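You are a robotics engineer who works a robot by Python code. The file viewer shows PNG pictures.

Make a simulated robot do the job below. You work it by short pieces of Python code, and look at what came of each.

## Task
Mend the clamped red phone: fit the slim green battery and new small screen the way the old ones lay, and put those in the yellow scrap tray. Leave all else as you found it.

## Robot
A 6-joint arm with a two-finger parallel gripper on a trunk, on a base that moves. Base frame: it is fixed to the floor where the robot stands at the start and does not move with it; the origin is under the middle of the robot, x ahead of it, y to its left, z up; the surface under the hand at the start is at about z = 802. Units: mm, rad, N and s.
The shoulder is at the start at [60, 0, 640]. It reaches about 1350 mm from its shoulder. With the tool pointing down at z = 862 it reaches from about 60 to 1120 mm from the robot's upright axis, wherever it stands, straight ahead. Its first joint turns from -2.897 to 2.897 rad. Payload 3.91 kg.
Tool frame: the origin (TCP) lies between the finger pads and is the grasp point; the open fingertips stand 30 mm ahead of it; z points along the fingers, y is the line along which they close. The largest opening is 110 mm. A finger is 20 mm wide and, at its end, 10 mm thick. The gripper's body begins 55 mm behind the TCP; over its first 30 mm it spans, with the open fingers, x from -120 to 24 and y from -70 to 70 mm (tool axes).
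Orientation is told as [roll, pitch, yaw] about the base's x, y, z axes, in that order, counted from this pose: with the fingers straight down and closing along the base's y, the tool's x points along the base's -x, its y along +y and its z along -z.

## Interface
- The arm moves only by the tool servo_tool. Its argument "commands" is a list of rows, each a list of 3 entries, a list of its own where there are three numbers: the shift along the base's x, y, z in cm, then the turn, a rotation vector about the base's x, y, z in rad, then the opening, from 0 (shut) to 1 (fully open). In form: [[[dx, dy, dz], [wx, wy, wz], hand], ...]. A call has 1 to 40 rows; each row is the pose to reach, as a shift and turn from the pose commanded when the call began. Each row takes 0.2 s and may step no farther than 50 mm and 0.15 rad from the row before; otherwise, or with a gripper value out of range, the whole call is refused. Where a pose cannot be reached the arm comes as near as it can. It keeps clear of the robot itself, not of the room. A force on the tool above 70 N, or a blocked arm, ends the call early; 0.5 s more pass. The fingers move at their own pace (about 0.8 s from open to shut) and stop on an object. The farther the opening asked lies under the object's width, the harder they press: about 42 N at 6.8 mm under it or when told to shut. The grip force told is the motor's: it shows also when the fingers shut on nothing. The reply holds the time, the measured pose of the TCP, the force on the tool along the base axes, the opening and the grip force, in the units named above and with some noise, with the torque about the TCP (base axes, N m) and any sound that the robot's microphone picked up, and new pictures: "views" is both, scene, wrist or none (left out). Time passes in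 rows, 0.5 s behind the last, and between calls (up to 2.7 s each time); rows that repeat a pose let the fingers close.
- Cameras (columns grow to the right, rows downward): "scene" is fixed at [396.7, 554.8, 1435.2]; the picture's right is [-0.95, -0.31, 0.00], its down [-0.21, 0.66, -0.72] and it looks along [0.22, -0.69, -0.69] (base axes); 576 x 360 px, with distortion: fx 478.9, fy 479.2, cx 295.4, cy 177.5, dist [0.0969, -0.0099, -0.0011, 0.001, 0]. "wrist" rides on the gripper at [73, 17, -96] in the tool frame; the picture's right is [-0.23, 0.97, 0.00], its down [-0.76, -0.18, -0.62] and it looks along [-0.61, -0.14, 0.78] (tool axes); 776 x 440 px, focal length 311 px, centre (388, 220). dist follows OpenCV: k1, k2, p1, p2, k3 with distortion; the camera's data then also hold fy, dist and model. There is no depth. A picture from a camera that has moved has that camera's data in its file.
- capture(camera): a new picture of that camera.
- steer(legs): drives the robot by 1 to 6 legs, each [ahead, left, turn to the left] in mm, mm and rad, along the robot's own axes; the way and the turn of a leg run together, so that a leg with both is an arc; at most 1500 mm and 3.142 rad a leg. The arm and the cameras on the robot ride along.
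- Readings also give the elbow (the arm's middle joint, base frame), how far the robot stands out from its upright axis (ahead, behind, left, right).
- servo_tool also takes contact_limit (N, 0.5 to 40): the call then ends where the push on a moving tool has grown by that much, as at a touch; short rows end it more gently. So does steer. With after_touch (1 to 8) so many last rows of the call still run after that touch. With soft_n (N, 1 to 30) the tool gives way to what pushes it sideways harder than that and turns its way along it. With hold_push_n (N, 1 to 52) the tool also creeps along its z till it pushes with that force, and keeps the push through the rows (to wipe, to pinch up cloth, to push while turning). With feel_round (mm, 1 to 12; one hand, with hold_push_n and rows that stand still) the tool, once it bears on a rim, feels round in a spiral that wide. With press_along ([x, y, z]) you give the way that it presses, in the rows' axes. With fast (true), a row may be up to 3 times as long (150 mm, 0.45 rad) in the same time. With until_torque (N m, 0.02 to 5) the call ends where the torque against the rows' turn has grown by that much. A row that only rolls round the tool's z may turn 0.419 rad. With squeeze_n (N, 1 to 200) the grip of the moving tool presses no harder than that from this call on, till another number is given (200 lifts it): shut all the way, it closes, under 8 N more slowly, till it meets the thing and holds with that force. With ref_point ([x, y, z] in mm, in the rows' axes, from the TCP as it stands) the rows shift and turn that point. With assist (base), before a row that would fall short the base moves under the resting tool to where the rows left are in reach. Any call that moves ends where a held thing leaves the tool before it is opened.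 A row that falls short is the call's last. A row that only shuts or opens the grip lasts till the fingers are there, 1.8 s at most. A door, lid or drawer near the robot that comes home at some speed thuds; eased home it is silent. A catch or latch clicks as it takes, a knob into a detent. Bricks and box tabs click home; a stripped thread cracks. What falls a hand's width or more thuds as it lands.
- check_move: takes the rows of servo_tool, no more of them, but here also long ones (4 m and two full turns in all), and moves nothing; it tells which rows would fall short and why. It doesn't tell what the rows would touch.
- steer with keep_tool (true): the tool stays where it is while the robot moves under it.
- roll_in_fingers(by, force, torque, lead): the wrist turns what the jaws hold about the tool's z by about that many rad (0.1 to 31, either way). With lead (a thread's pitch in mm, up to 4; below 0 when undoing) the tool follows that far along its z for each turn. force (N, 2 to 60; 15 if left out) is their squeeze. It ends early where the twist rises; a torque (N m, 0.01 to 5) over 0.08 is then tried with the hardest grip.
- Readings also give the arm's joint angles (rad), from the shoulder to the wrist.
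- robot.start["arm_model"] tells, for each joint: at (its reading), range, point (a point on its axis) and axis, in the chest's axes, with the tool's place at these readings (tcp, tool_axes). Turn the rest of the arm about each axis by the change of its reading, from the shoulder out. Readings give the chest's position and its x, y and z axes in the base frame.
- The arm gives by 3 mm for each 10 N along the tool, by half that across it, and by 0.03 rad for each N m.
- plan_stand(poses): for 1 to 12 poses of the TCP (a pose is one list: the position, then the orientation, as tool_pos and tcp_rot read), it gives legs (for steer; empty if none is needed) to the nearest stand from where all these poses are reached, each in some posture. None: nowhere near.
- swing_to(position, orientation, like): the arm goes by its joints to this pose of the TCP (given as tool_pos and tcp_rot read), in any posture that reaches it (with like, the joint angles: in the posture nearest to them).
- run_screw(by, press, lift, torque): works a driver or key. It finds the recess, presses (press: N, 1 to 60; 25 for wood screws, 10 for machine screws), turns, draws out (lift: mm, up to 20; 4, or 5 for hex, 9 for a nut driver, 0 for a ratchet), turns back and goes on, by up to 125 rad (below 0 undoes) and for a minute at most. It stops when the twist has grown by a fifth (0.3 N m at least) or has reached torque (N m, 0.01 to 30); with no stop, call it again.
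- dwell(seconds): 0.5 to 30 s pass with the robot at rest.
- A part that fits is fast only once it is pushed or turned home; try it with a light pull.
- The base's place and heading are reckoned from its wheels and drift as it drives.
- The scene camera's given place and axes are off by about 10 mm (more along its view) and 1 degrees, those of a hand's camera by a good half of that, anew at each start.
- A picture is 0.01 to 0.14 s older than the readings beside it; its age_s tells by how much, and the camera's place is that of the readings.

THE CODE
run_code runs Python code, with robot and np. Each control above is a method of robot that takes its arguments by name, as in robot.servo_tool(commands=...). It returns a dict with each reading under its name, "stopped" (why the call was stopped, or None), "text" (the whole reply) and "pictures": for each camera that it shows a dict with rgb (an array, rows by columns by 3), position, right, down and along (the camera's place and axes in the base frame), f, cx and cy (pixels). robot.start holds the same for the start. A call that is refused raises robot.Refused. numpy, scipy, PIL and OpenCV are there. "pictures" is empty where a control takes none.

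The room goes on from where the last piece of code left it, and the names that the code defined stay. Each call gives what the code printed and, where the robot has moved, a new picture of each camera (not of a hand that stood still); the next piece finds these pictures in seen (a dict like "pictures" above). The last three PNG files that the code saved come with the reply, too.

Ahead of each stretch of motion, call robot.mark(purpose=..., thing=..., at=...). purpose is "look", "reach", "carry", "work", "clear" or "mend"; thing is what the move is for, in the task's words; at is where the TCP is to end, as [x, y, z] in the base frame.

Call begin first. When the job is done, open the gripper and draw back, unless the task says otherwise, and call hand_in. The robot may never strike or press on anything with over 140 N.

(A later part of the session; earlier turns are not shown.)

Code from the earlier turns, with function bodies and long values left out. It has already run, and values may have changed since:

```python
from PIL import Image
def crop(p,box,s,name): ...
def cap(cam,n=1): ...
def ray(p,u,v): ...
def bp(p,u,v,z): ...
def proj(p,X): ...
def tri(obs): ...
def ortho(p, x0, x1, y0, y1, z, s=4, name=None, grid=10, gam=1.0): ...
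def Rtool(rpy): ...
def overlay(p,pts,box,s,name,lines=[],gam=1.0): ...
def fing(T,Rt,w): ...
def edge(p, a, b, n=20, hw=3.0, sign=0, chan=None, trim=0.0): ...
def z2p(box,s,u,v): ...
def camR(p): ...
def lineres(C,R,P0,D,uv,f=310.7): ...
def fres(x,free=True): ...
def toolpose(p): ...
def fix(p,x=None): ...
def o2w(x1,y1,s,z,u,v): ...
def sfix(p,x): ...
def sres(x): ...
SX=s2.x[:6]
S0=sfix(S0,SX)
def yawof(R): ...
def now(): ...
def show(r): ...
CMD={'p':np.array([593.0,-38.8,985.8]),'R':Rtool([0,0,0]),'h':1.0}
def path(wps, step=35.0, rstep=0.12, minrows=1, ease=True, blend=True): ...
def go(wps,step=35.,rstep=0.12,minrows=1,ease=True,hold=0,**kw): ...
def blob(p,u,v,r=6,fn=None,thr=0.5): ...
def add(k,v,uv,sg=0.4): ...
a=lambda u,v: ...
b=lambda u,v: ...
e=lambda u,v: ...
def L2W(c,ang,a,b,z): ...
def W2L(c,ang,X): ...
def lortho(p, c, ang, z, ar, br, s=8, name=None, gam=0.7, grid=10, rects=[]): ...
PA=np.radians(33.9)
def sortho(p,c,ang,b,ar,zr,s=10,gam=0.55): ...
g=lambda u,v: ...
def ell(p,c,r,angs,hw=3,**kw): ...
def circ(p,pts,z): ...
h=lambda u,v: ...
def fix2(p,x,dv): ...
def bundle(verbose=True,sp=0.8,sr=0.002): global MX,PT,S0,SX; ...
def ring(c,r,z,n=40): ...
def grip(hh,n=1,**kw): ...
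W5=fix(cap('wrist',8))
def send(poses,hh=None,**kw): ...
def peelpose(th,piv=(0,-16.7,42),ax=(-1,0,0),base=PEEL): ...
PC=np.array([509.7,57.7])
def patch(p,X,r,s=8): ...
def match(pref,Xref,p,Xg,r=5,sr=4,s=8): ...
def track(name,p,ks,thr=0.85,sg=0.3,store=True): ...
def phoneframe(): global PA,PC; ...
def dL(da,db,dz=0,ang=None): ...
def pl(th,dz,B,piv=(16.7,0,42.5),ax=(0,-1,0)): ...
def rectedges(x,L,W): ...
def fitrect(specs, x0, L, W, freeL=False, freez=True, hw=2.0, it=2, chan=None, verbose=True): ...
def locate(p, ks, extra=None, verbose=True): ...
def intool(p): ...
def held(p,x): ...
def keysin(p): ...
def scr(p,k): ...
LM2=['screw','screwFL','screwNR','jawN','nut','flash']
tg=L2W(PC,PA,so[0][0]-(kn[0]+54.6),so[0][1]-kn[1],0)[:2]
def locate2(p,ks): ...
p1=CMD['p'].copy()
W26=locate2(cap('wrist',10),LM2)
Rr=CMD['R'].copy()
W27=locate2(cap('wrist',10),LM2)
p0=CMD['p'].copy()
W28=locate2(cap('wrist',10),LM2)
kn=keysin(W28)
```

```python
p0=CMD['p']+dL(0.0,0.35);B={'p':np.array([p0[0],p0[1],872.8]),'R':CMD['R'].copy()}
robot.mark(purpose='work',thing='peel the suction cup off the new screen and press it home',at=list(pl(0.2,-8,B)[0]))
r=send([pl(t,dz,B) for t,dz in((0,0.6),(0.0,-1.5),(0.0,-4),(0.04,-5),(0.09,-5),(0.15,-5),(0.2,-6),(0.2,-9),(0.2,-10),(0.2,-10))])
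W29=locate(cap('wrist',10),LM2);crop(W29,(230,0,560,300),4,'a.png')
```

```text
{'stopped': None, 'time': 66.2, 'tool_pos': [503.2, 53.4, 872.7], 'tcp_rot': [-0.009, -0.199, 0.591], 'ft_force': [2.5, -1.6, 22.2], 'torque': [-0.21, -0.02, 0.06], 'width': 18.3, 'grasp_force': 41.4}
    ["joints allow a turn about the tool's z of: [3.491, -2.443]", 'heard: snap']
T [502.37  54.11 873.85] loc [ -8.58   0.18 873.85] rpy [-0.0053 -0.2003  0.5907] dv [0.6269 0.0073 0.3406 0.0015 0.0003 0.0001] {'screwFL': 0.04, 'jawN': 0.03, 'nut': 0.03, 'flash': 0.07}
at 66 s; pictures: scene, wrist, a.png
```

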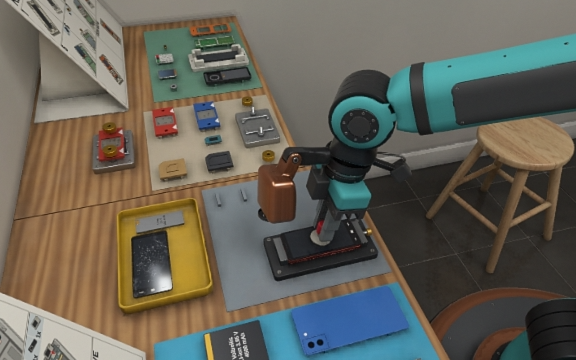

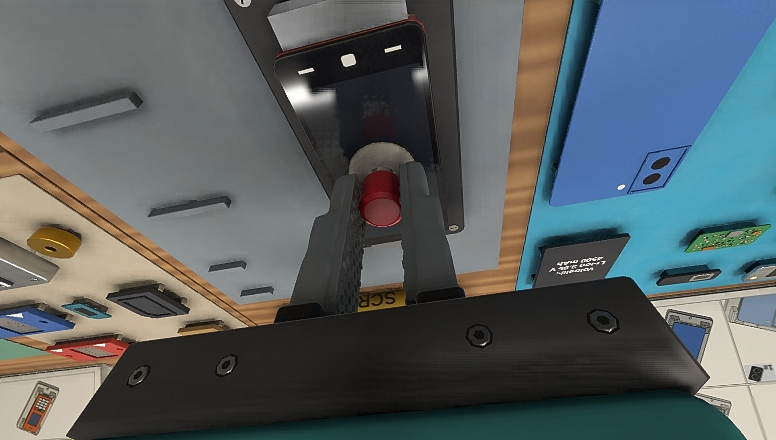

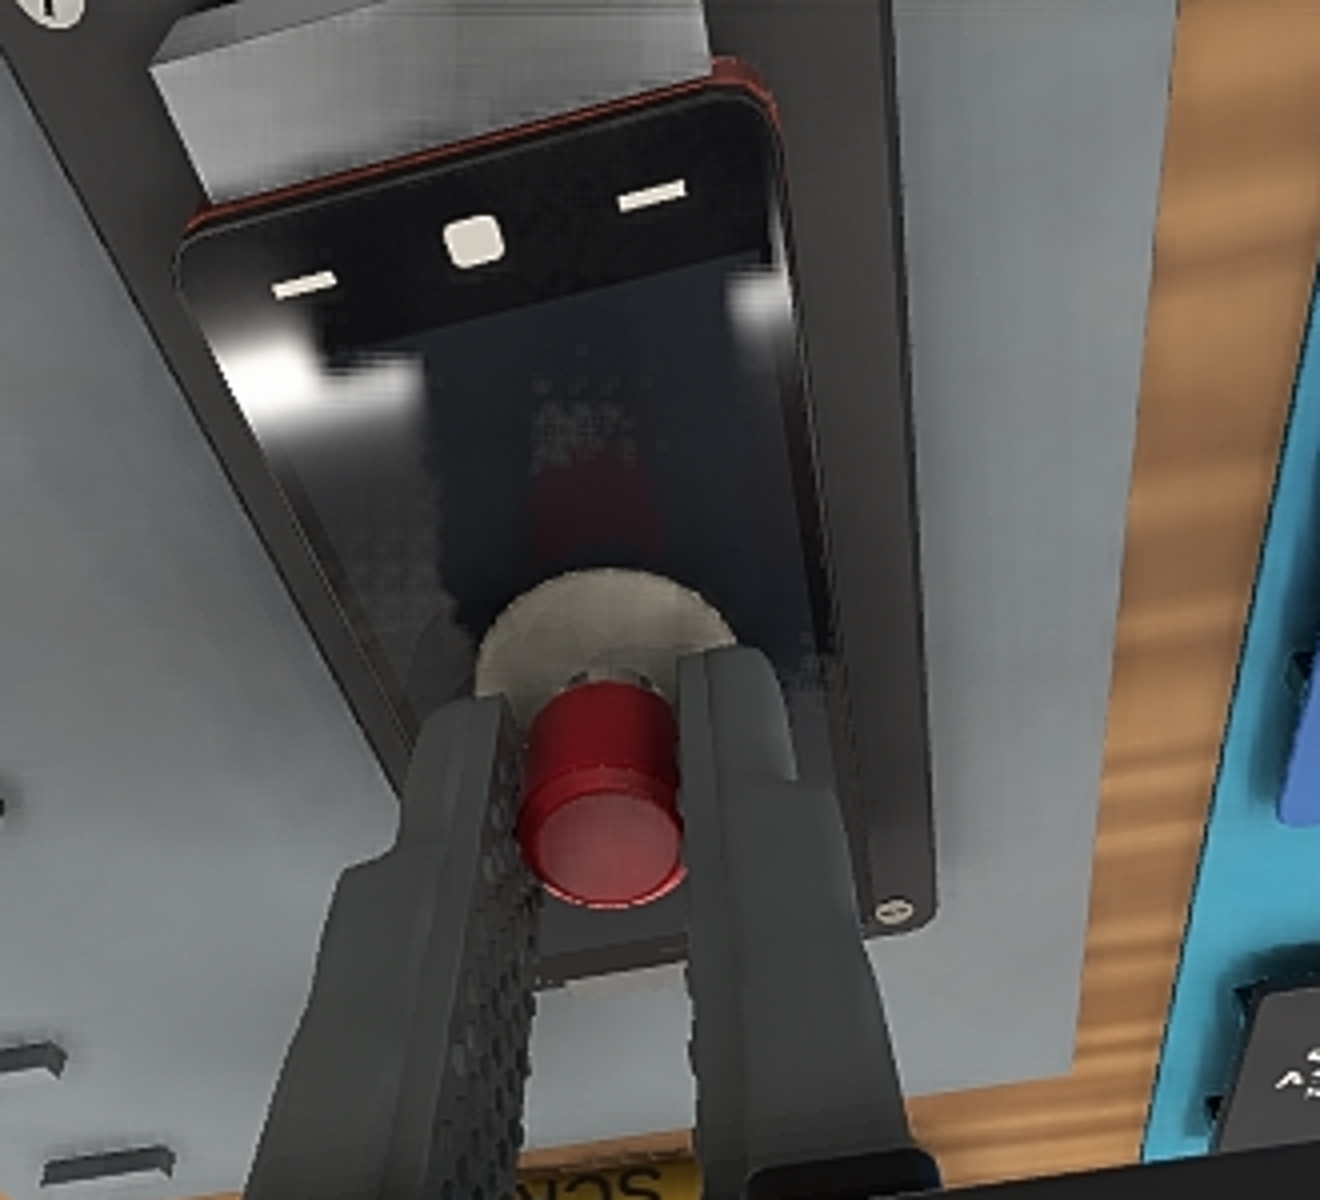

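```python
def keysw(p,z=829.5):
    out=[]
    for b in(17,0,-17):
        uv=proj(p,L2W(PC,PA,-54.6,b,z))[0]
        for _ in range(3): uv=blob(p,*uv,11)
        out.append(W2L(PC,PA,bp(p,*uv,z)))
    out=np.array(out);d=out[2]-out[0];return out.mean(0).round(2),round(float(np.arctan2(d[0],-d[1])),4),round(float(np.linalg.norm(d)),2)
W29=locate2(W29,LM2)
print(keysw(W5),keysw(W29))
i=[lortho(p,PC,PA,829.5,(-75,75),(-38,38),9,None,0.6,5) for p in(W5,W29)]
Image.fromarray(np.vstack(i)).save('a.png')
```

```text
T [ -8.67   0.16 873.89] [-0.0052 -0.2004  0.5908] [('jawR', 0.07, 0.03), ('jawNear', 0.28, 0.04), ('jawLeft', 0.18, 0.04), ('plL', -0.08, 0.07), ('plL2', -0.05, 0.08), ('plR', -0.12, 0.03), ('plR2', -0.22, 0.02)]
(array([-54.61,   0.02, 829.5 ]), -0.0023, 33.98) (array([-54.1 ,  -0.92, 829.5 ]), 0.0481, 36.05)
at 66 s; pictures: a.png
```

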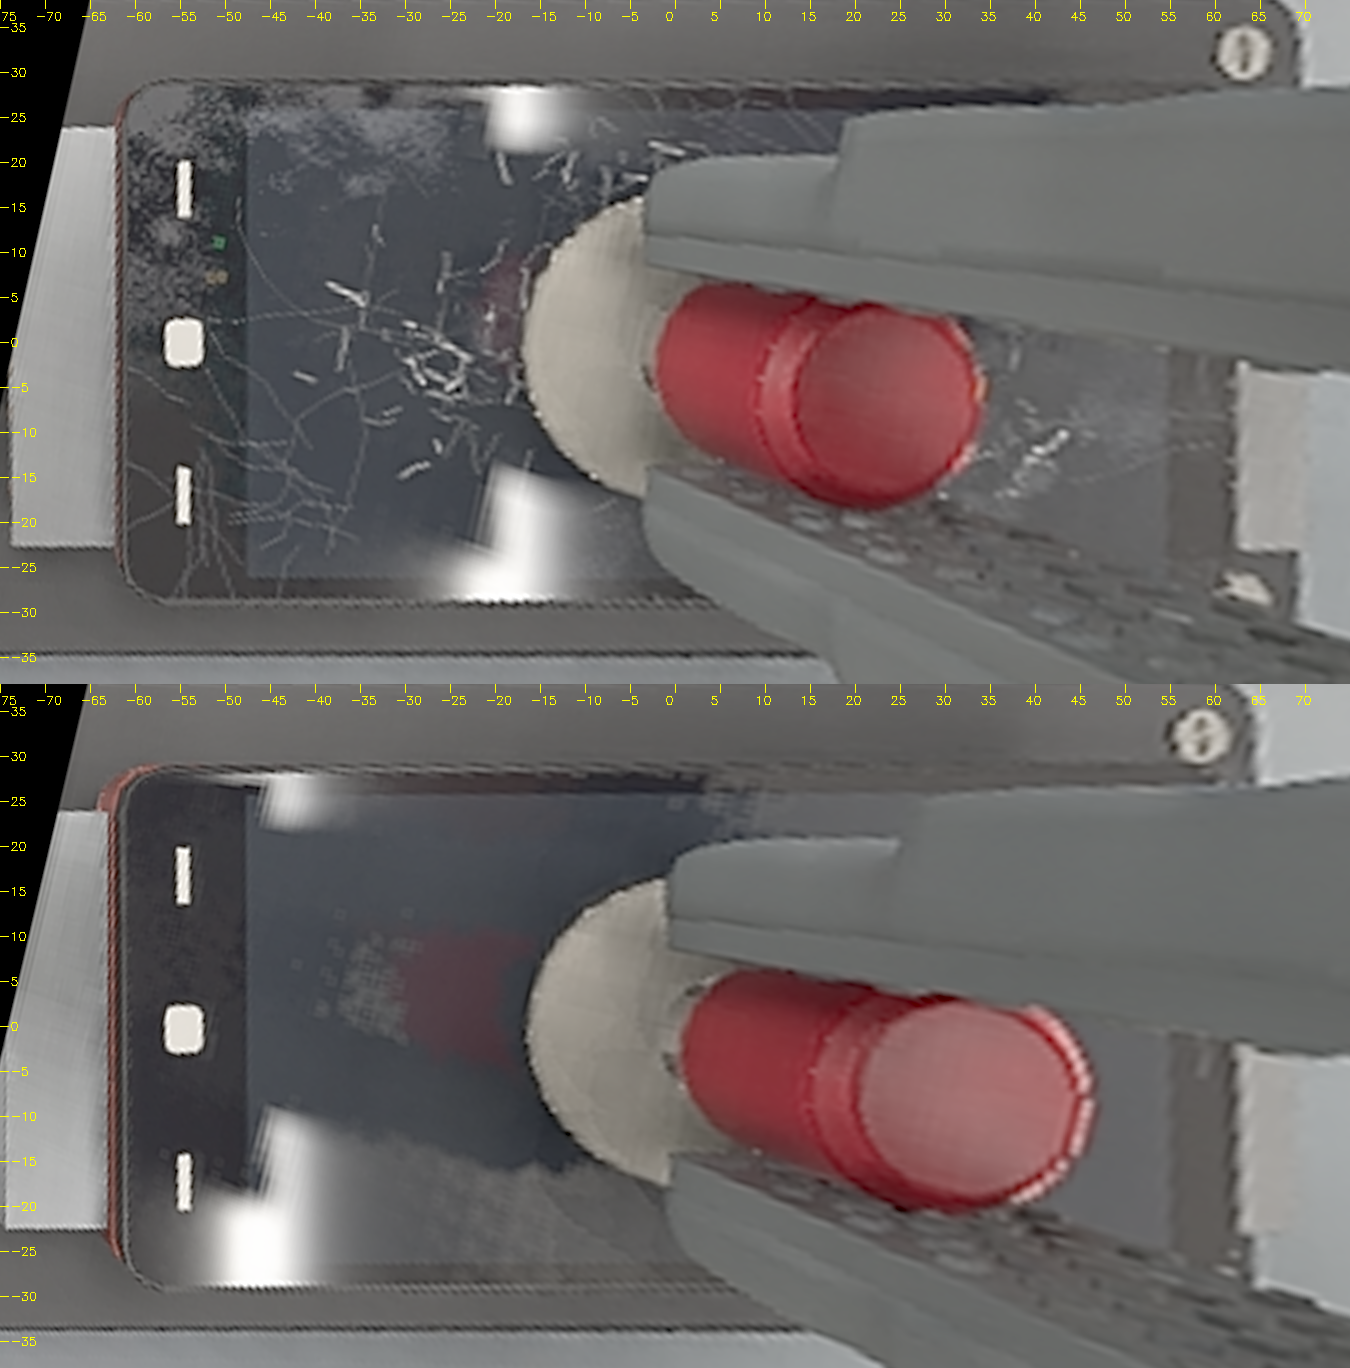

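```python
robot.mark(purpose='work',thing='check the far end of the new screen with a light pull',at=list(L2W(PC,PA,30,0,874)))
B2={'p':B['p']+dL(30,0),'R':B['R']}
def mix(th,da,dz):
    p,R=pl(th,dz,B);return p+dL(da,0),R
poses=[mix(0.2,0,-3),mix(0.19,1,3),mix(0.13,10,5),mix(0.06,22,5),mix(0,30,4),mix(0,30,1),mix(0,30,-2),mix(0,30,-4.5),mix(0,30,-4.5),mix(0,30,-1),mix(0,30,1.4),mix(0,30,1.4),mix(0,30,1.4),mix(0,30,1.4)]
r=send(poses)
W30=locate(cap('wrist',10),LM2);crop(W30,(230,0,560,300),4,'a.png')
```

```text
{'stopped': None, 'time': 69.1, 'tool_pos': [533.9, 75.7, 872.8], 'tcp_rot': [0.0, 0.004, 0.59], 'ft_force': [-3.0, -0.4, -1.0], 'torque': [0.0, 0.11, 0.0], 'width': 18.3, 'grasp_force': 42.0}
    ['mean force: [-3.73, -0.46, -1.03]', "joints allow a turn about the tool's z of: [3.316, -2.443]"]
T [534.4   75.77 873.08] loc [ 30.07   0.45 873.08] rpy [0.0011 0.0048 0.59  ] dv [-0.4936 -0.7046  0.5473 -0.0003 -0.0001  0.0011] {'screwFL': 0.06, 'flash': 0.06}
at 69 s; pictures: scene, wrist, a.png
```

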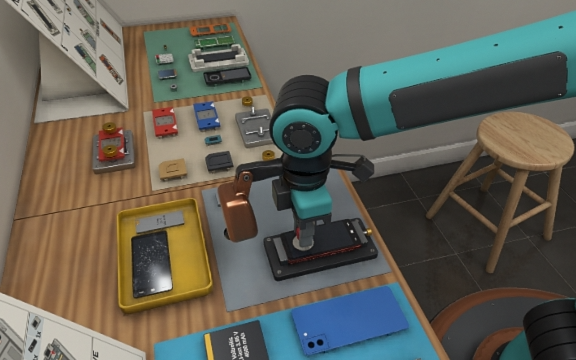

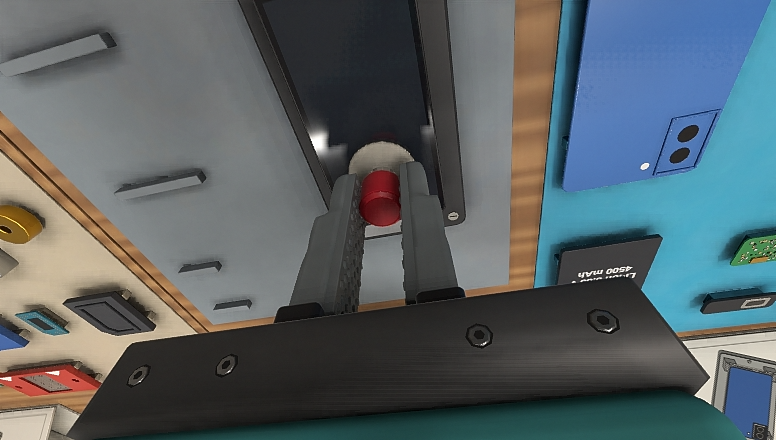

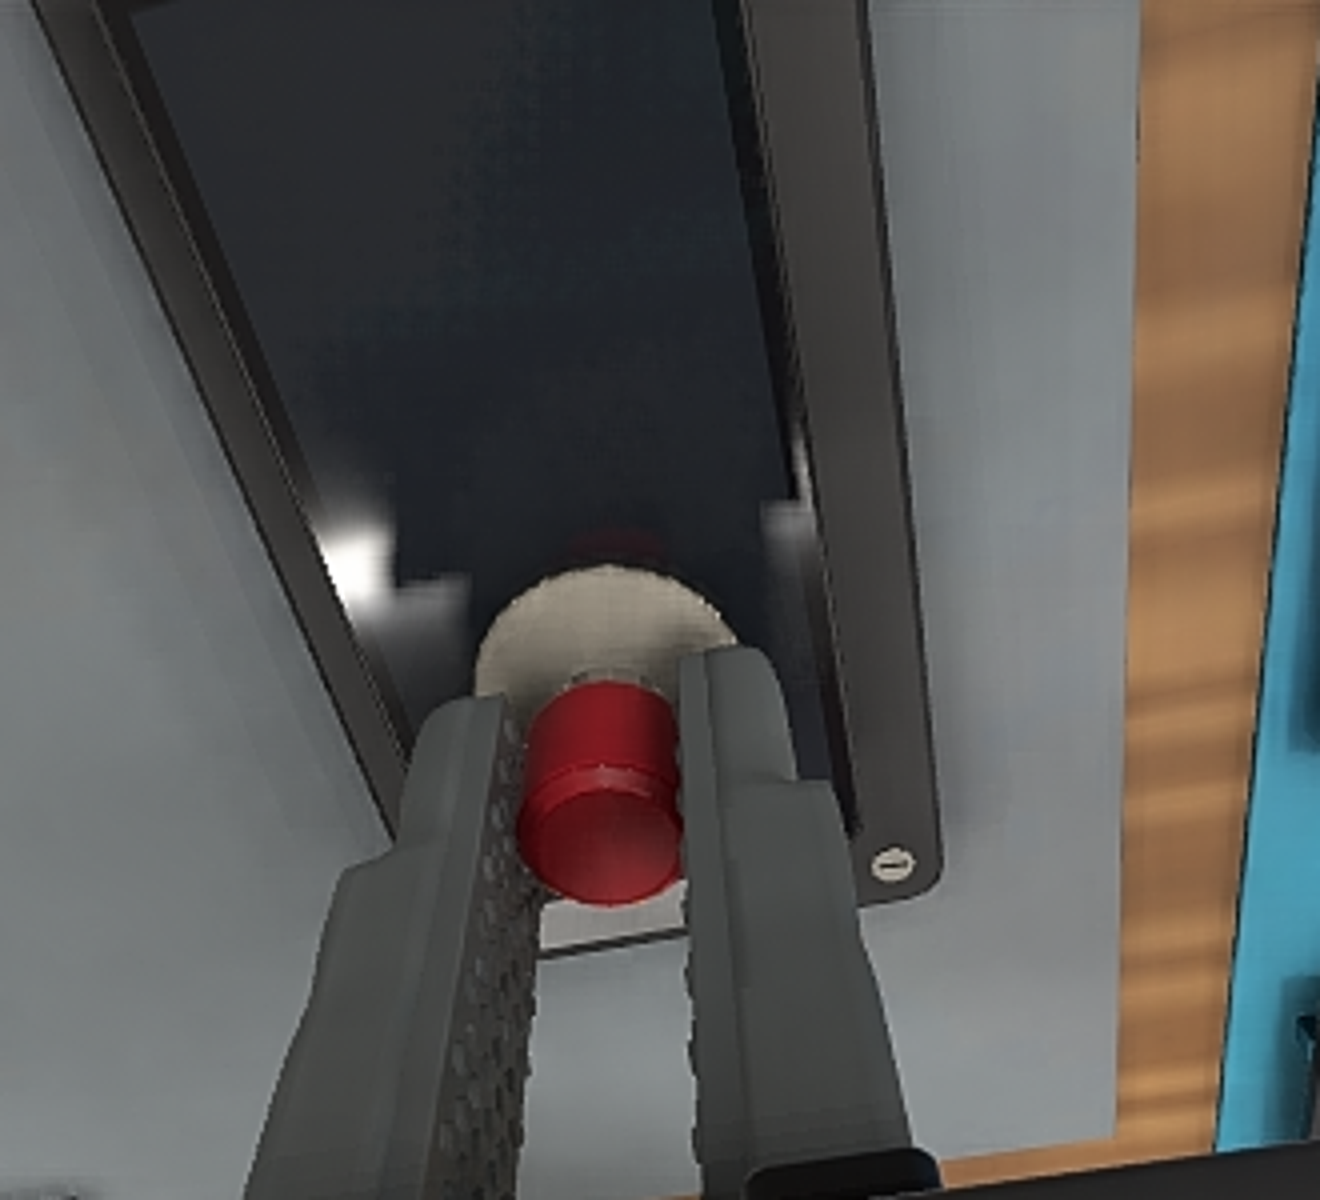

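```python
p0=CMD['p']+np.array([-0.4,0,1.0])
r=send([(p0,CMD['R'])]*3)
W31=locate(cap('wrist',6),LM2)
```

```text
{'stopped': None, 'time': 69.8, 'tool_pos': [533.7, 75.6, 872.8], 'tcp_rot': [-0.002, 0.0, 0.589], 'ft_force': [-0.9, 0.7, -6.1], 'torque': [0.02, -0.02, 0.01], 'width': 18.3, 'grasp_force': 42.2}
    ['mean force: [-0.47, 0.7, -5.61]', "joints allow a turn about the tool's z of: [3.316, -2.443]"]
T [533.86  75.69 873.26] loc [ 29.59   0.69 873.26] rpy [-0.0024 -0.0012  0.5891] dv [-0.5398 -0.269   0.52    0.0005  0.0004 -0.0001] {'screwFL': 0.04, 'flash': 0.04}
at 70 s; pictures: scene, wrist
```

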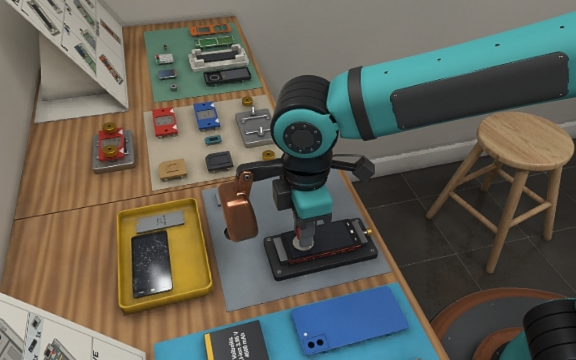

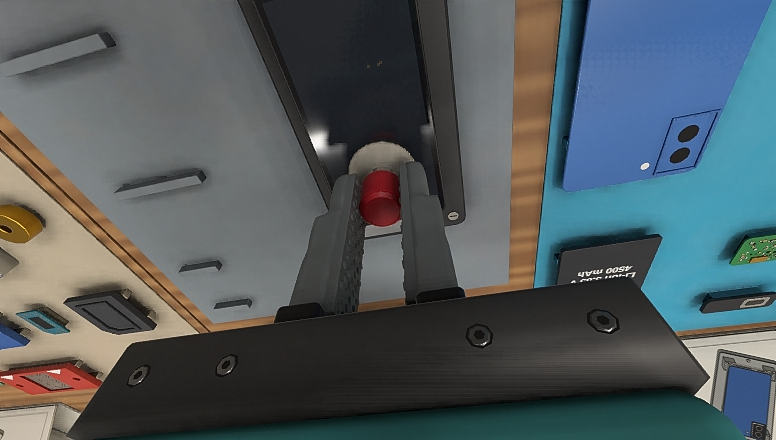

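```python
B3={'p':np.array([CMD['p'][0],CMD['p'][1],872.8]),'R':CMD['R'].copy()}
f=lambda t,dz:pl(t,dz,B3,(-16.7,0,42.5),(0,1,0))
robot.mark(purpose='work',thing='peel the suction cup off the new screen',at=list(f(0.2,-8)[0]))
r=send([f(t,dz) for t,dz in((0,-1),(0.0,-4),(0.04,-5),(0.09,-5),(0.15,-6),(0.2,-8),(0.2,-8))])
W32=fix(cap('wrist',6));crop(W32,(230,0,560,300),4,'a.png')
```

```text
{'stopped': None, 'time': 71.5, 'tool_pos': [541.2, 80.2, 874.3], 'tcp_rot': [-0.002, 0.198, 0.588], 'ft_force': [-3.8, -2.2, 18.1], 'torque': [0.03, 0.02, 0.03], 'width': 18.3, 'grasp_force': 41.9}
    ["joints allow a turn about the tool's z of: [3.316, -2.618]"]
at 72 s; pictures: scene, wrist, a.png
```

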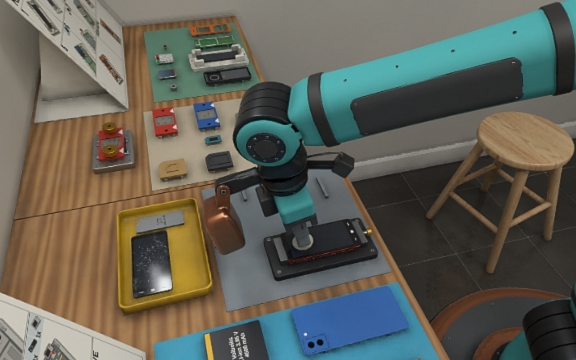

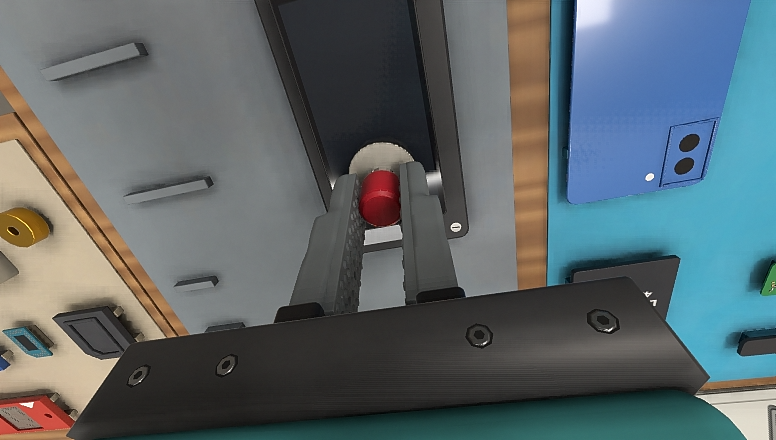

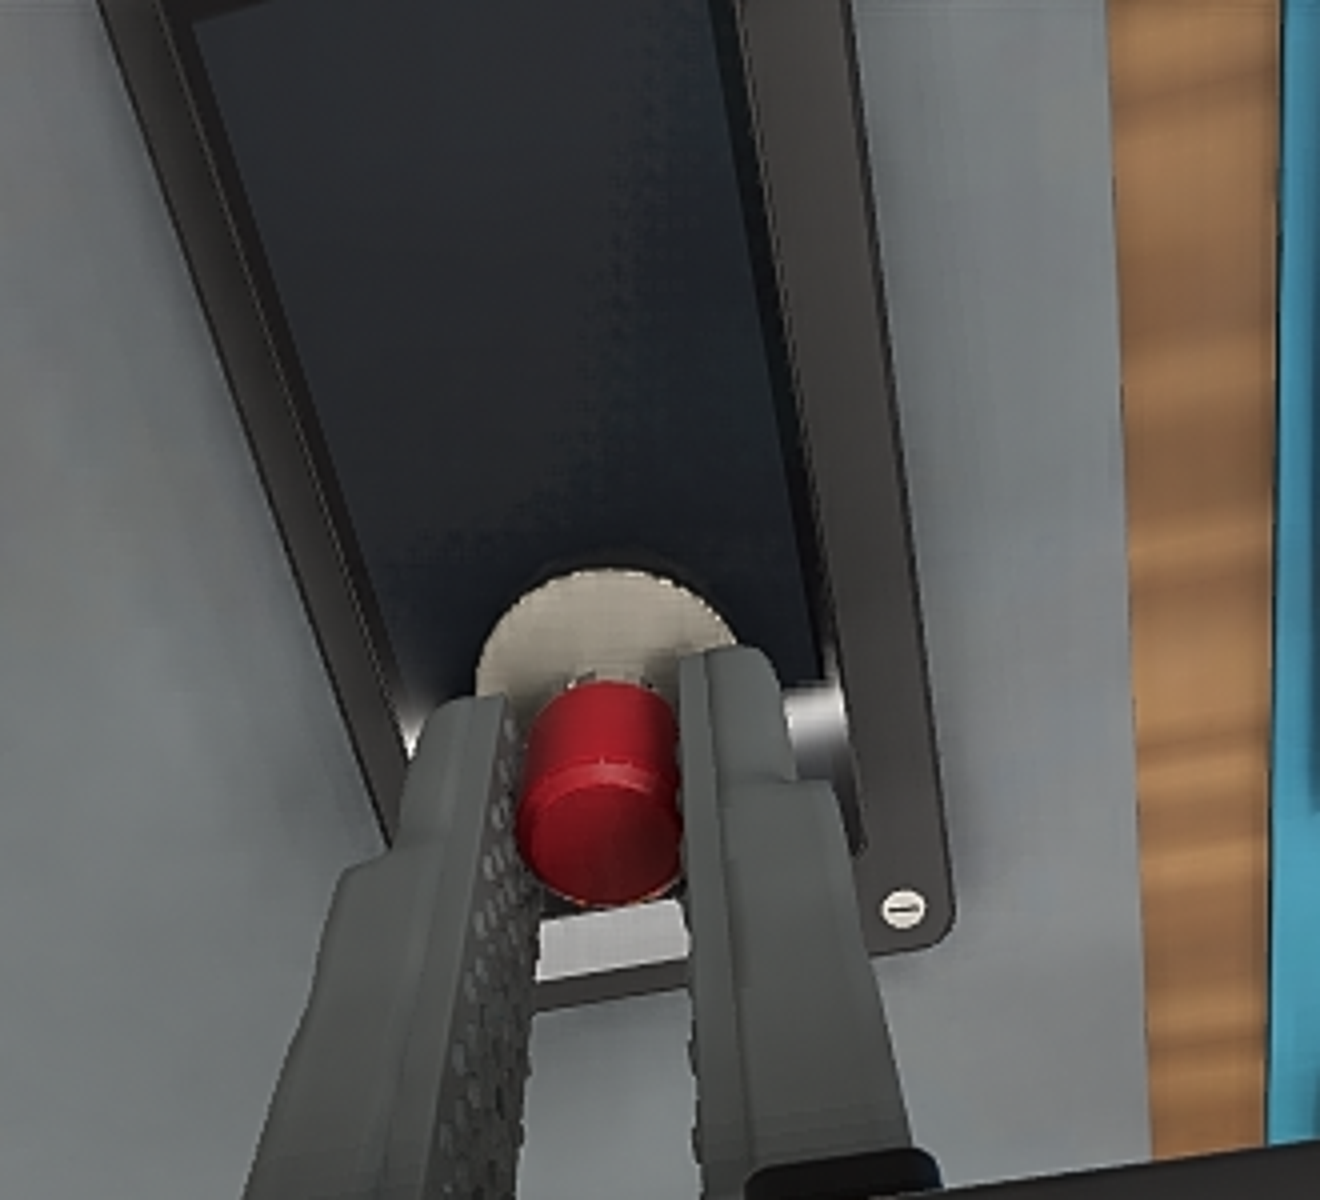

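```python
robot.mark(purpose='carry',thing='suction cup back to its place',at=[654,43.2,843.5])
p0=CMD['p'].copy()
r=go([([p0[0]+1,p0[1],886],[0,0.18,0.59],None),([565,74,893],[0,0.11,0.59],None),([640,47,884],[0,0.003,PA+0.002],None),([655.6,43.5,866],None,None),([655.6,43.5,850],None,None)],step=22)
print(r['ft_force'])
r=go([([655.6,43.5,839],None,None)],step=2,ease=False,contact_limit=2)
W33=fix(cap('wrist',2));crop(W33,(280,80,500,280),4,'a.png')
```

```text
{'stopped': None, 'time': 74.0, 'tool_pos': [654.6, 44.0, 850.3], 'tcp_rot': [-0.002, 0.001, 0.588], 'ft_force': [0.5, 0.5, 0.2], 'torque': [0.0, 0.0, -0.03], 'width': 18.3, 'grasp_force': 42.0}
    ["joints allow a turn about the tool's z of: [3.491, -2.443]"]
  cam-derived [655.    44.15 850.9 ] [-0.      0.      0.5867] cmd [655.6  43.5 850. ]
[0.5, 0.5, 0.2]
{'stopped': "stopped in row 6: the force on the tool changed by as much as was asked; the commanded pose now lies on the row's line, as far along as the tool got", 'time': 75.7, 'tool_pos': [653.9, 43.1, 844.9], 'tcp_rot': [-0.002, 0.001, 0.588], 'ft_force': [0.6, 0.9, 0.6], 'torque': [0.03, -0.02, -0.01], 'width': 18.3, 'grasp_force': 42.2}
    ["joints allow a turn about the tool's z of: [3.491, -2.443]", "stopped in row 6: the force on the tool changed by as much as was asked; the commanded pose now lies on the row's line, as far along as the tool got"]
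  cam-derived [654.2   42.8  844.24] [ 0.0018 -0.001   0.5861] cmd [654.2   42.8  844.24]
at 76 s; pictures: scene, wrist, a.png
```

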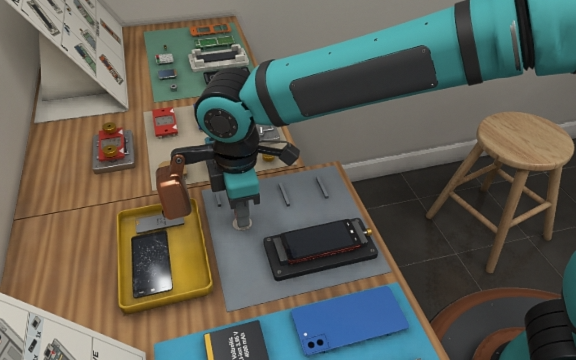

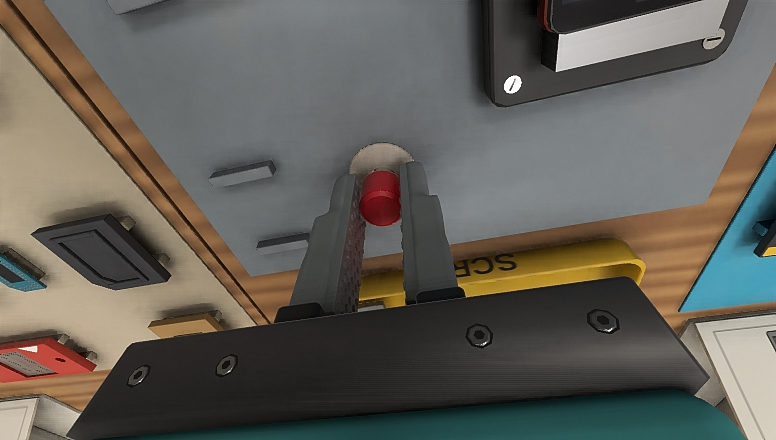

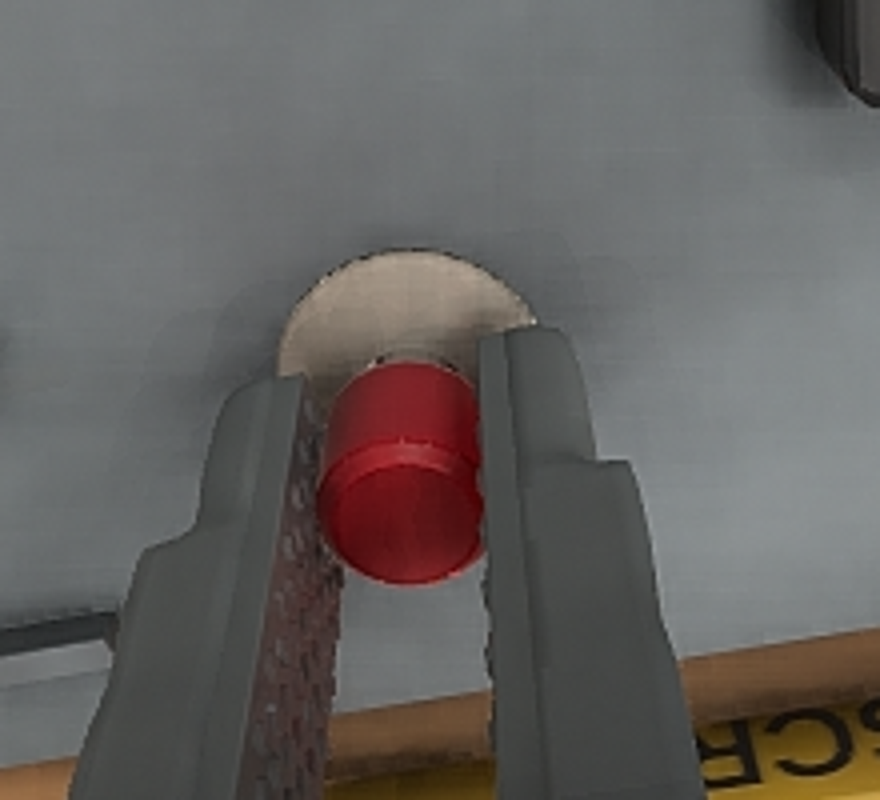

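```python
robot.mark(purpose='clear',thing='suction cup',at=[610,10,985])
r=grip(0.4)
p0=CMD['p'].copy()
r=go([([p0[0],p0[1],890],None,0.6),([610,10,985],None,1.0)],step=35)
SF=sfix(cap('scene',16),SX);WF=fix(cap('wrist',6))
crop(SF,(100,160,400,320),4.6,'a.png')
i=[lortho(p,PC,PA,829.5,(-80,80),(-45,45),8,None,0.7,10) for p in(S0,SF)]
Image.fromarray(np.vstack(i)).save('b.png')
dif=np.abs(SF['fl']-S0['fl']).max(2);Image.fromarray(np.clip(dif*5,0,255).astype(np.uint8)).resize((1152,720)).save('c.png')
```

```text
{'stopped': None, 'time': 76.2, 'tool_pos': [653.7, 42.9, 844.7], 'tcp_rot': [0.0, 0.001, 0.588], 'ft_force': [0.2, 0.1, -0.4], 'torque': [0.01, 0.0, 0.01], 'width': 44.6, 'grasp_force': 0.1}
    ['mean force: [0.45, -0.38, -0.05]', "joints allow a turn about the tool's z of: [3.491, -2.443]"]
{'stopped': None, 'time': 77.9, 'tool_pos': [610.4, 9.4, 984.0], 'tcp_rot': [0.0, -0.001, 0.59], 'ft_force': [0.1, -0.1, 0.4], 'torque': [-0.04, -0.01, -0.02], 'width': 110.3, 'grasp_force': 0.1}
    ["joints allow a turn about the tool's z of: [3.491, -2.443]"]
  cam-derived [609.1    9.84 984.59] [ 0.001  -0.0029  0.586 ] cmd [610.  10. 985.]
at 78 s; pictures: scene, wrist, a.png, b.png, c.png
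```

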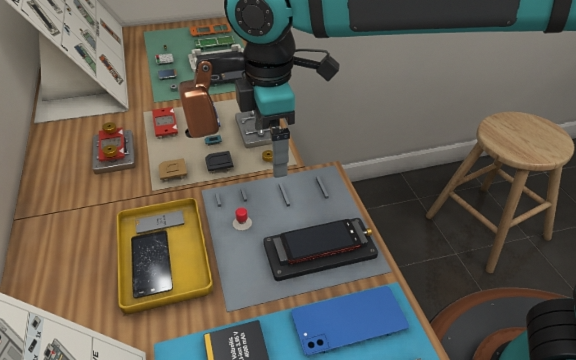

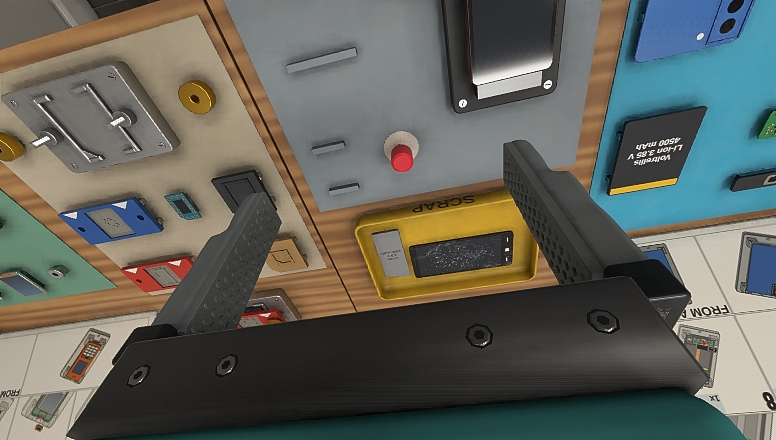

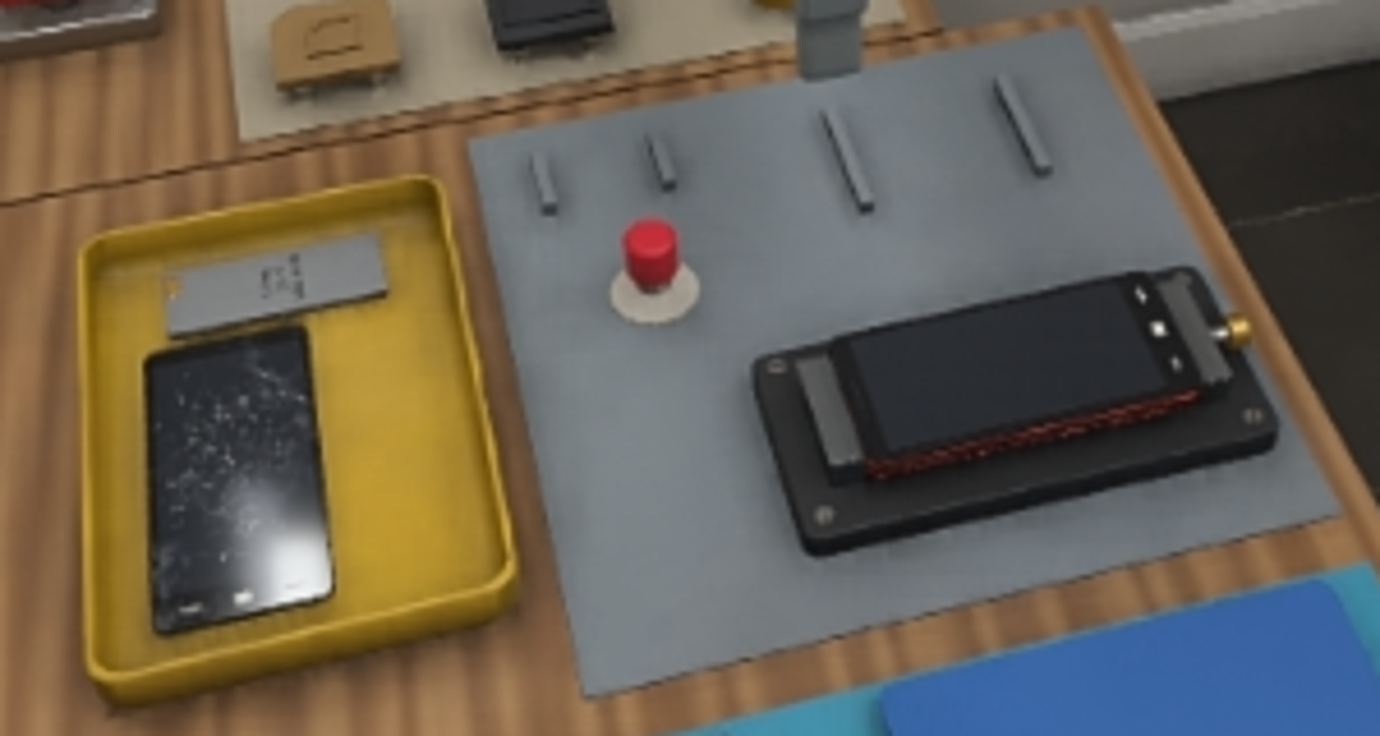

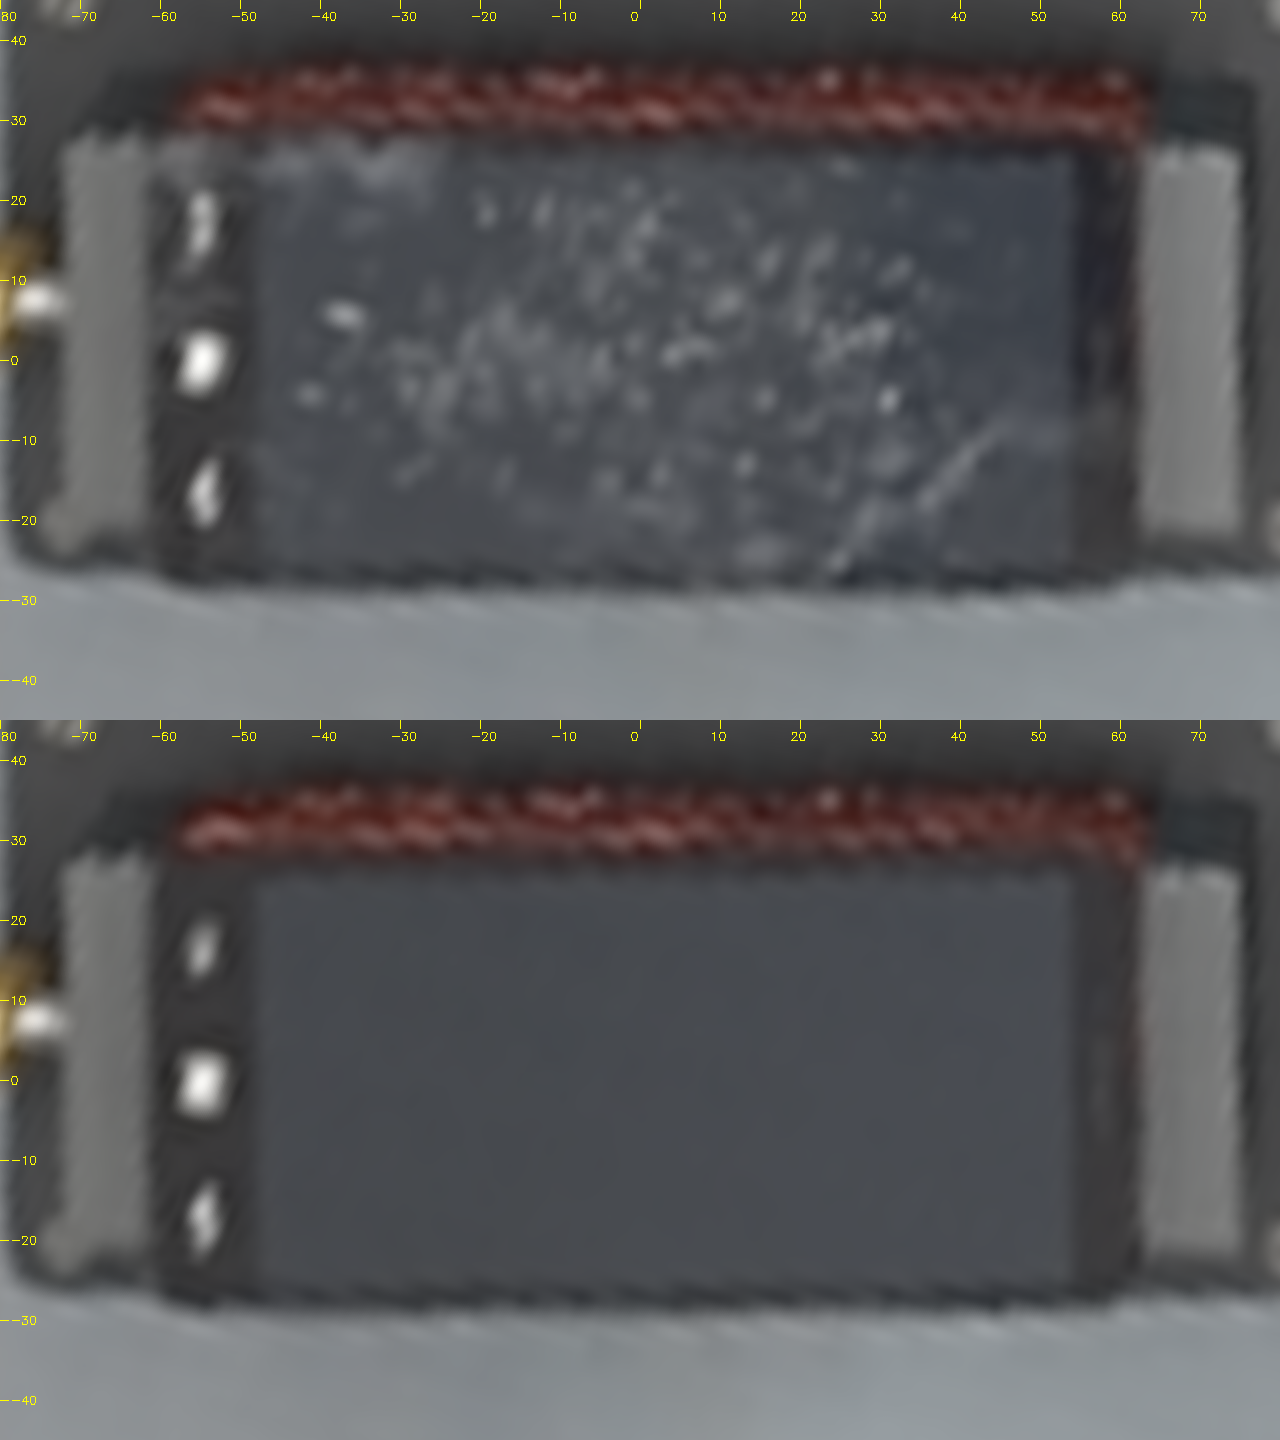

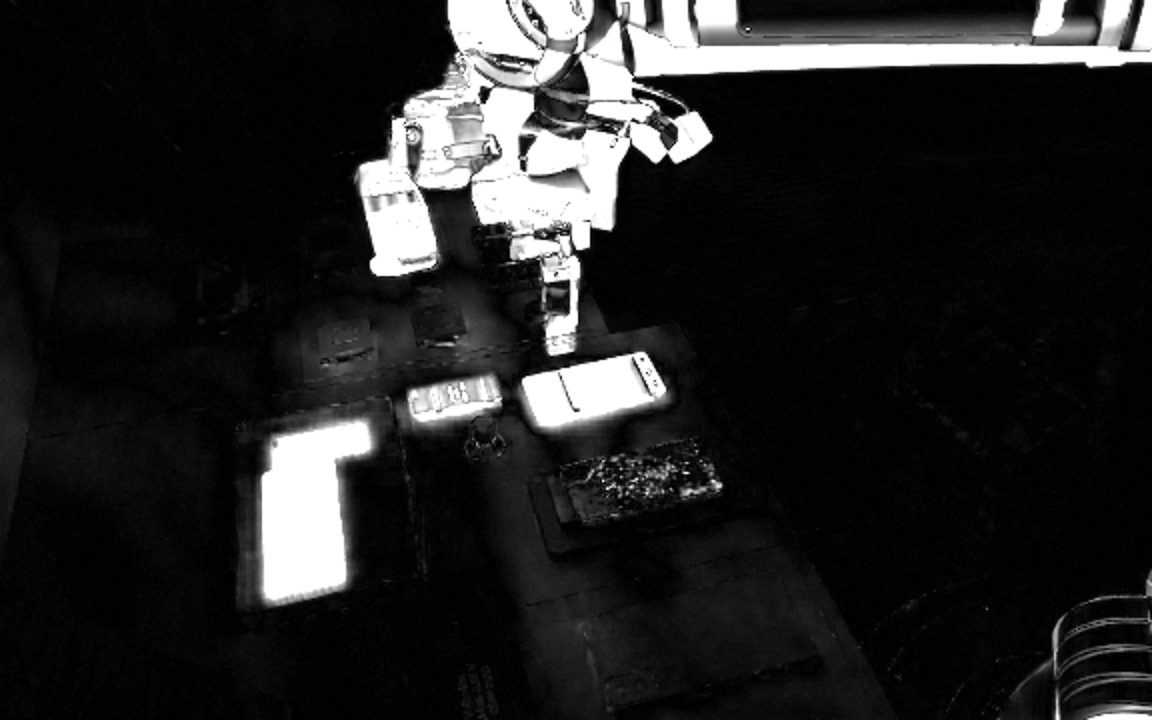

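Request:
hand_in()

```text
Handed in.
```

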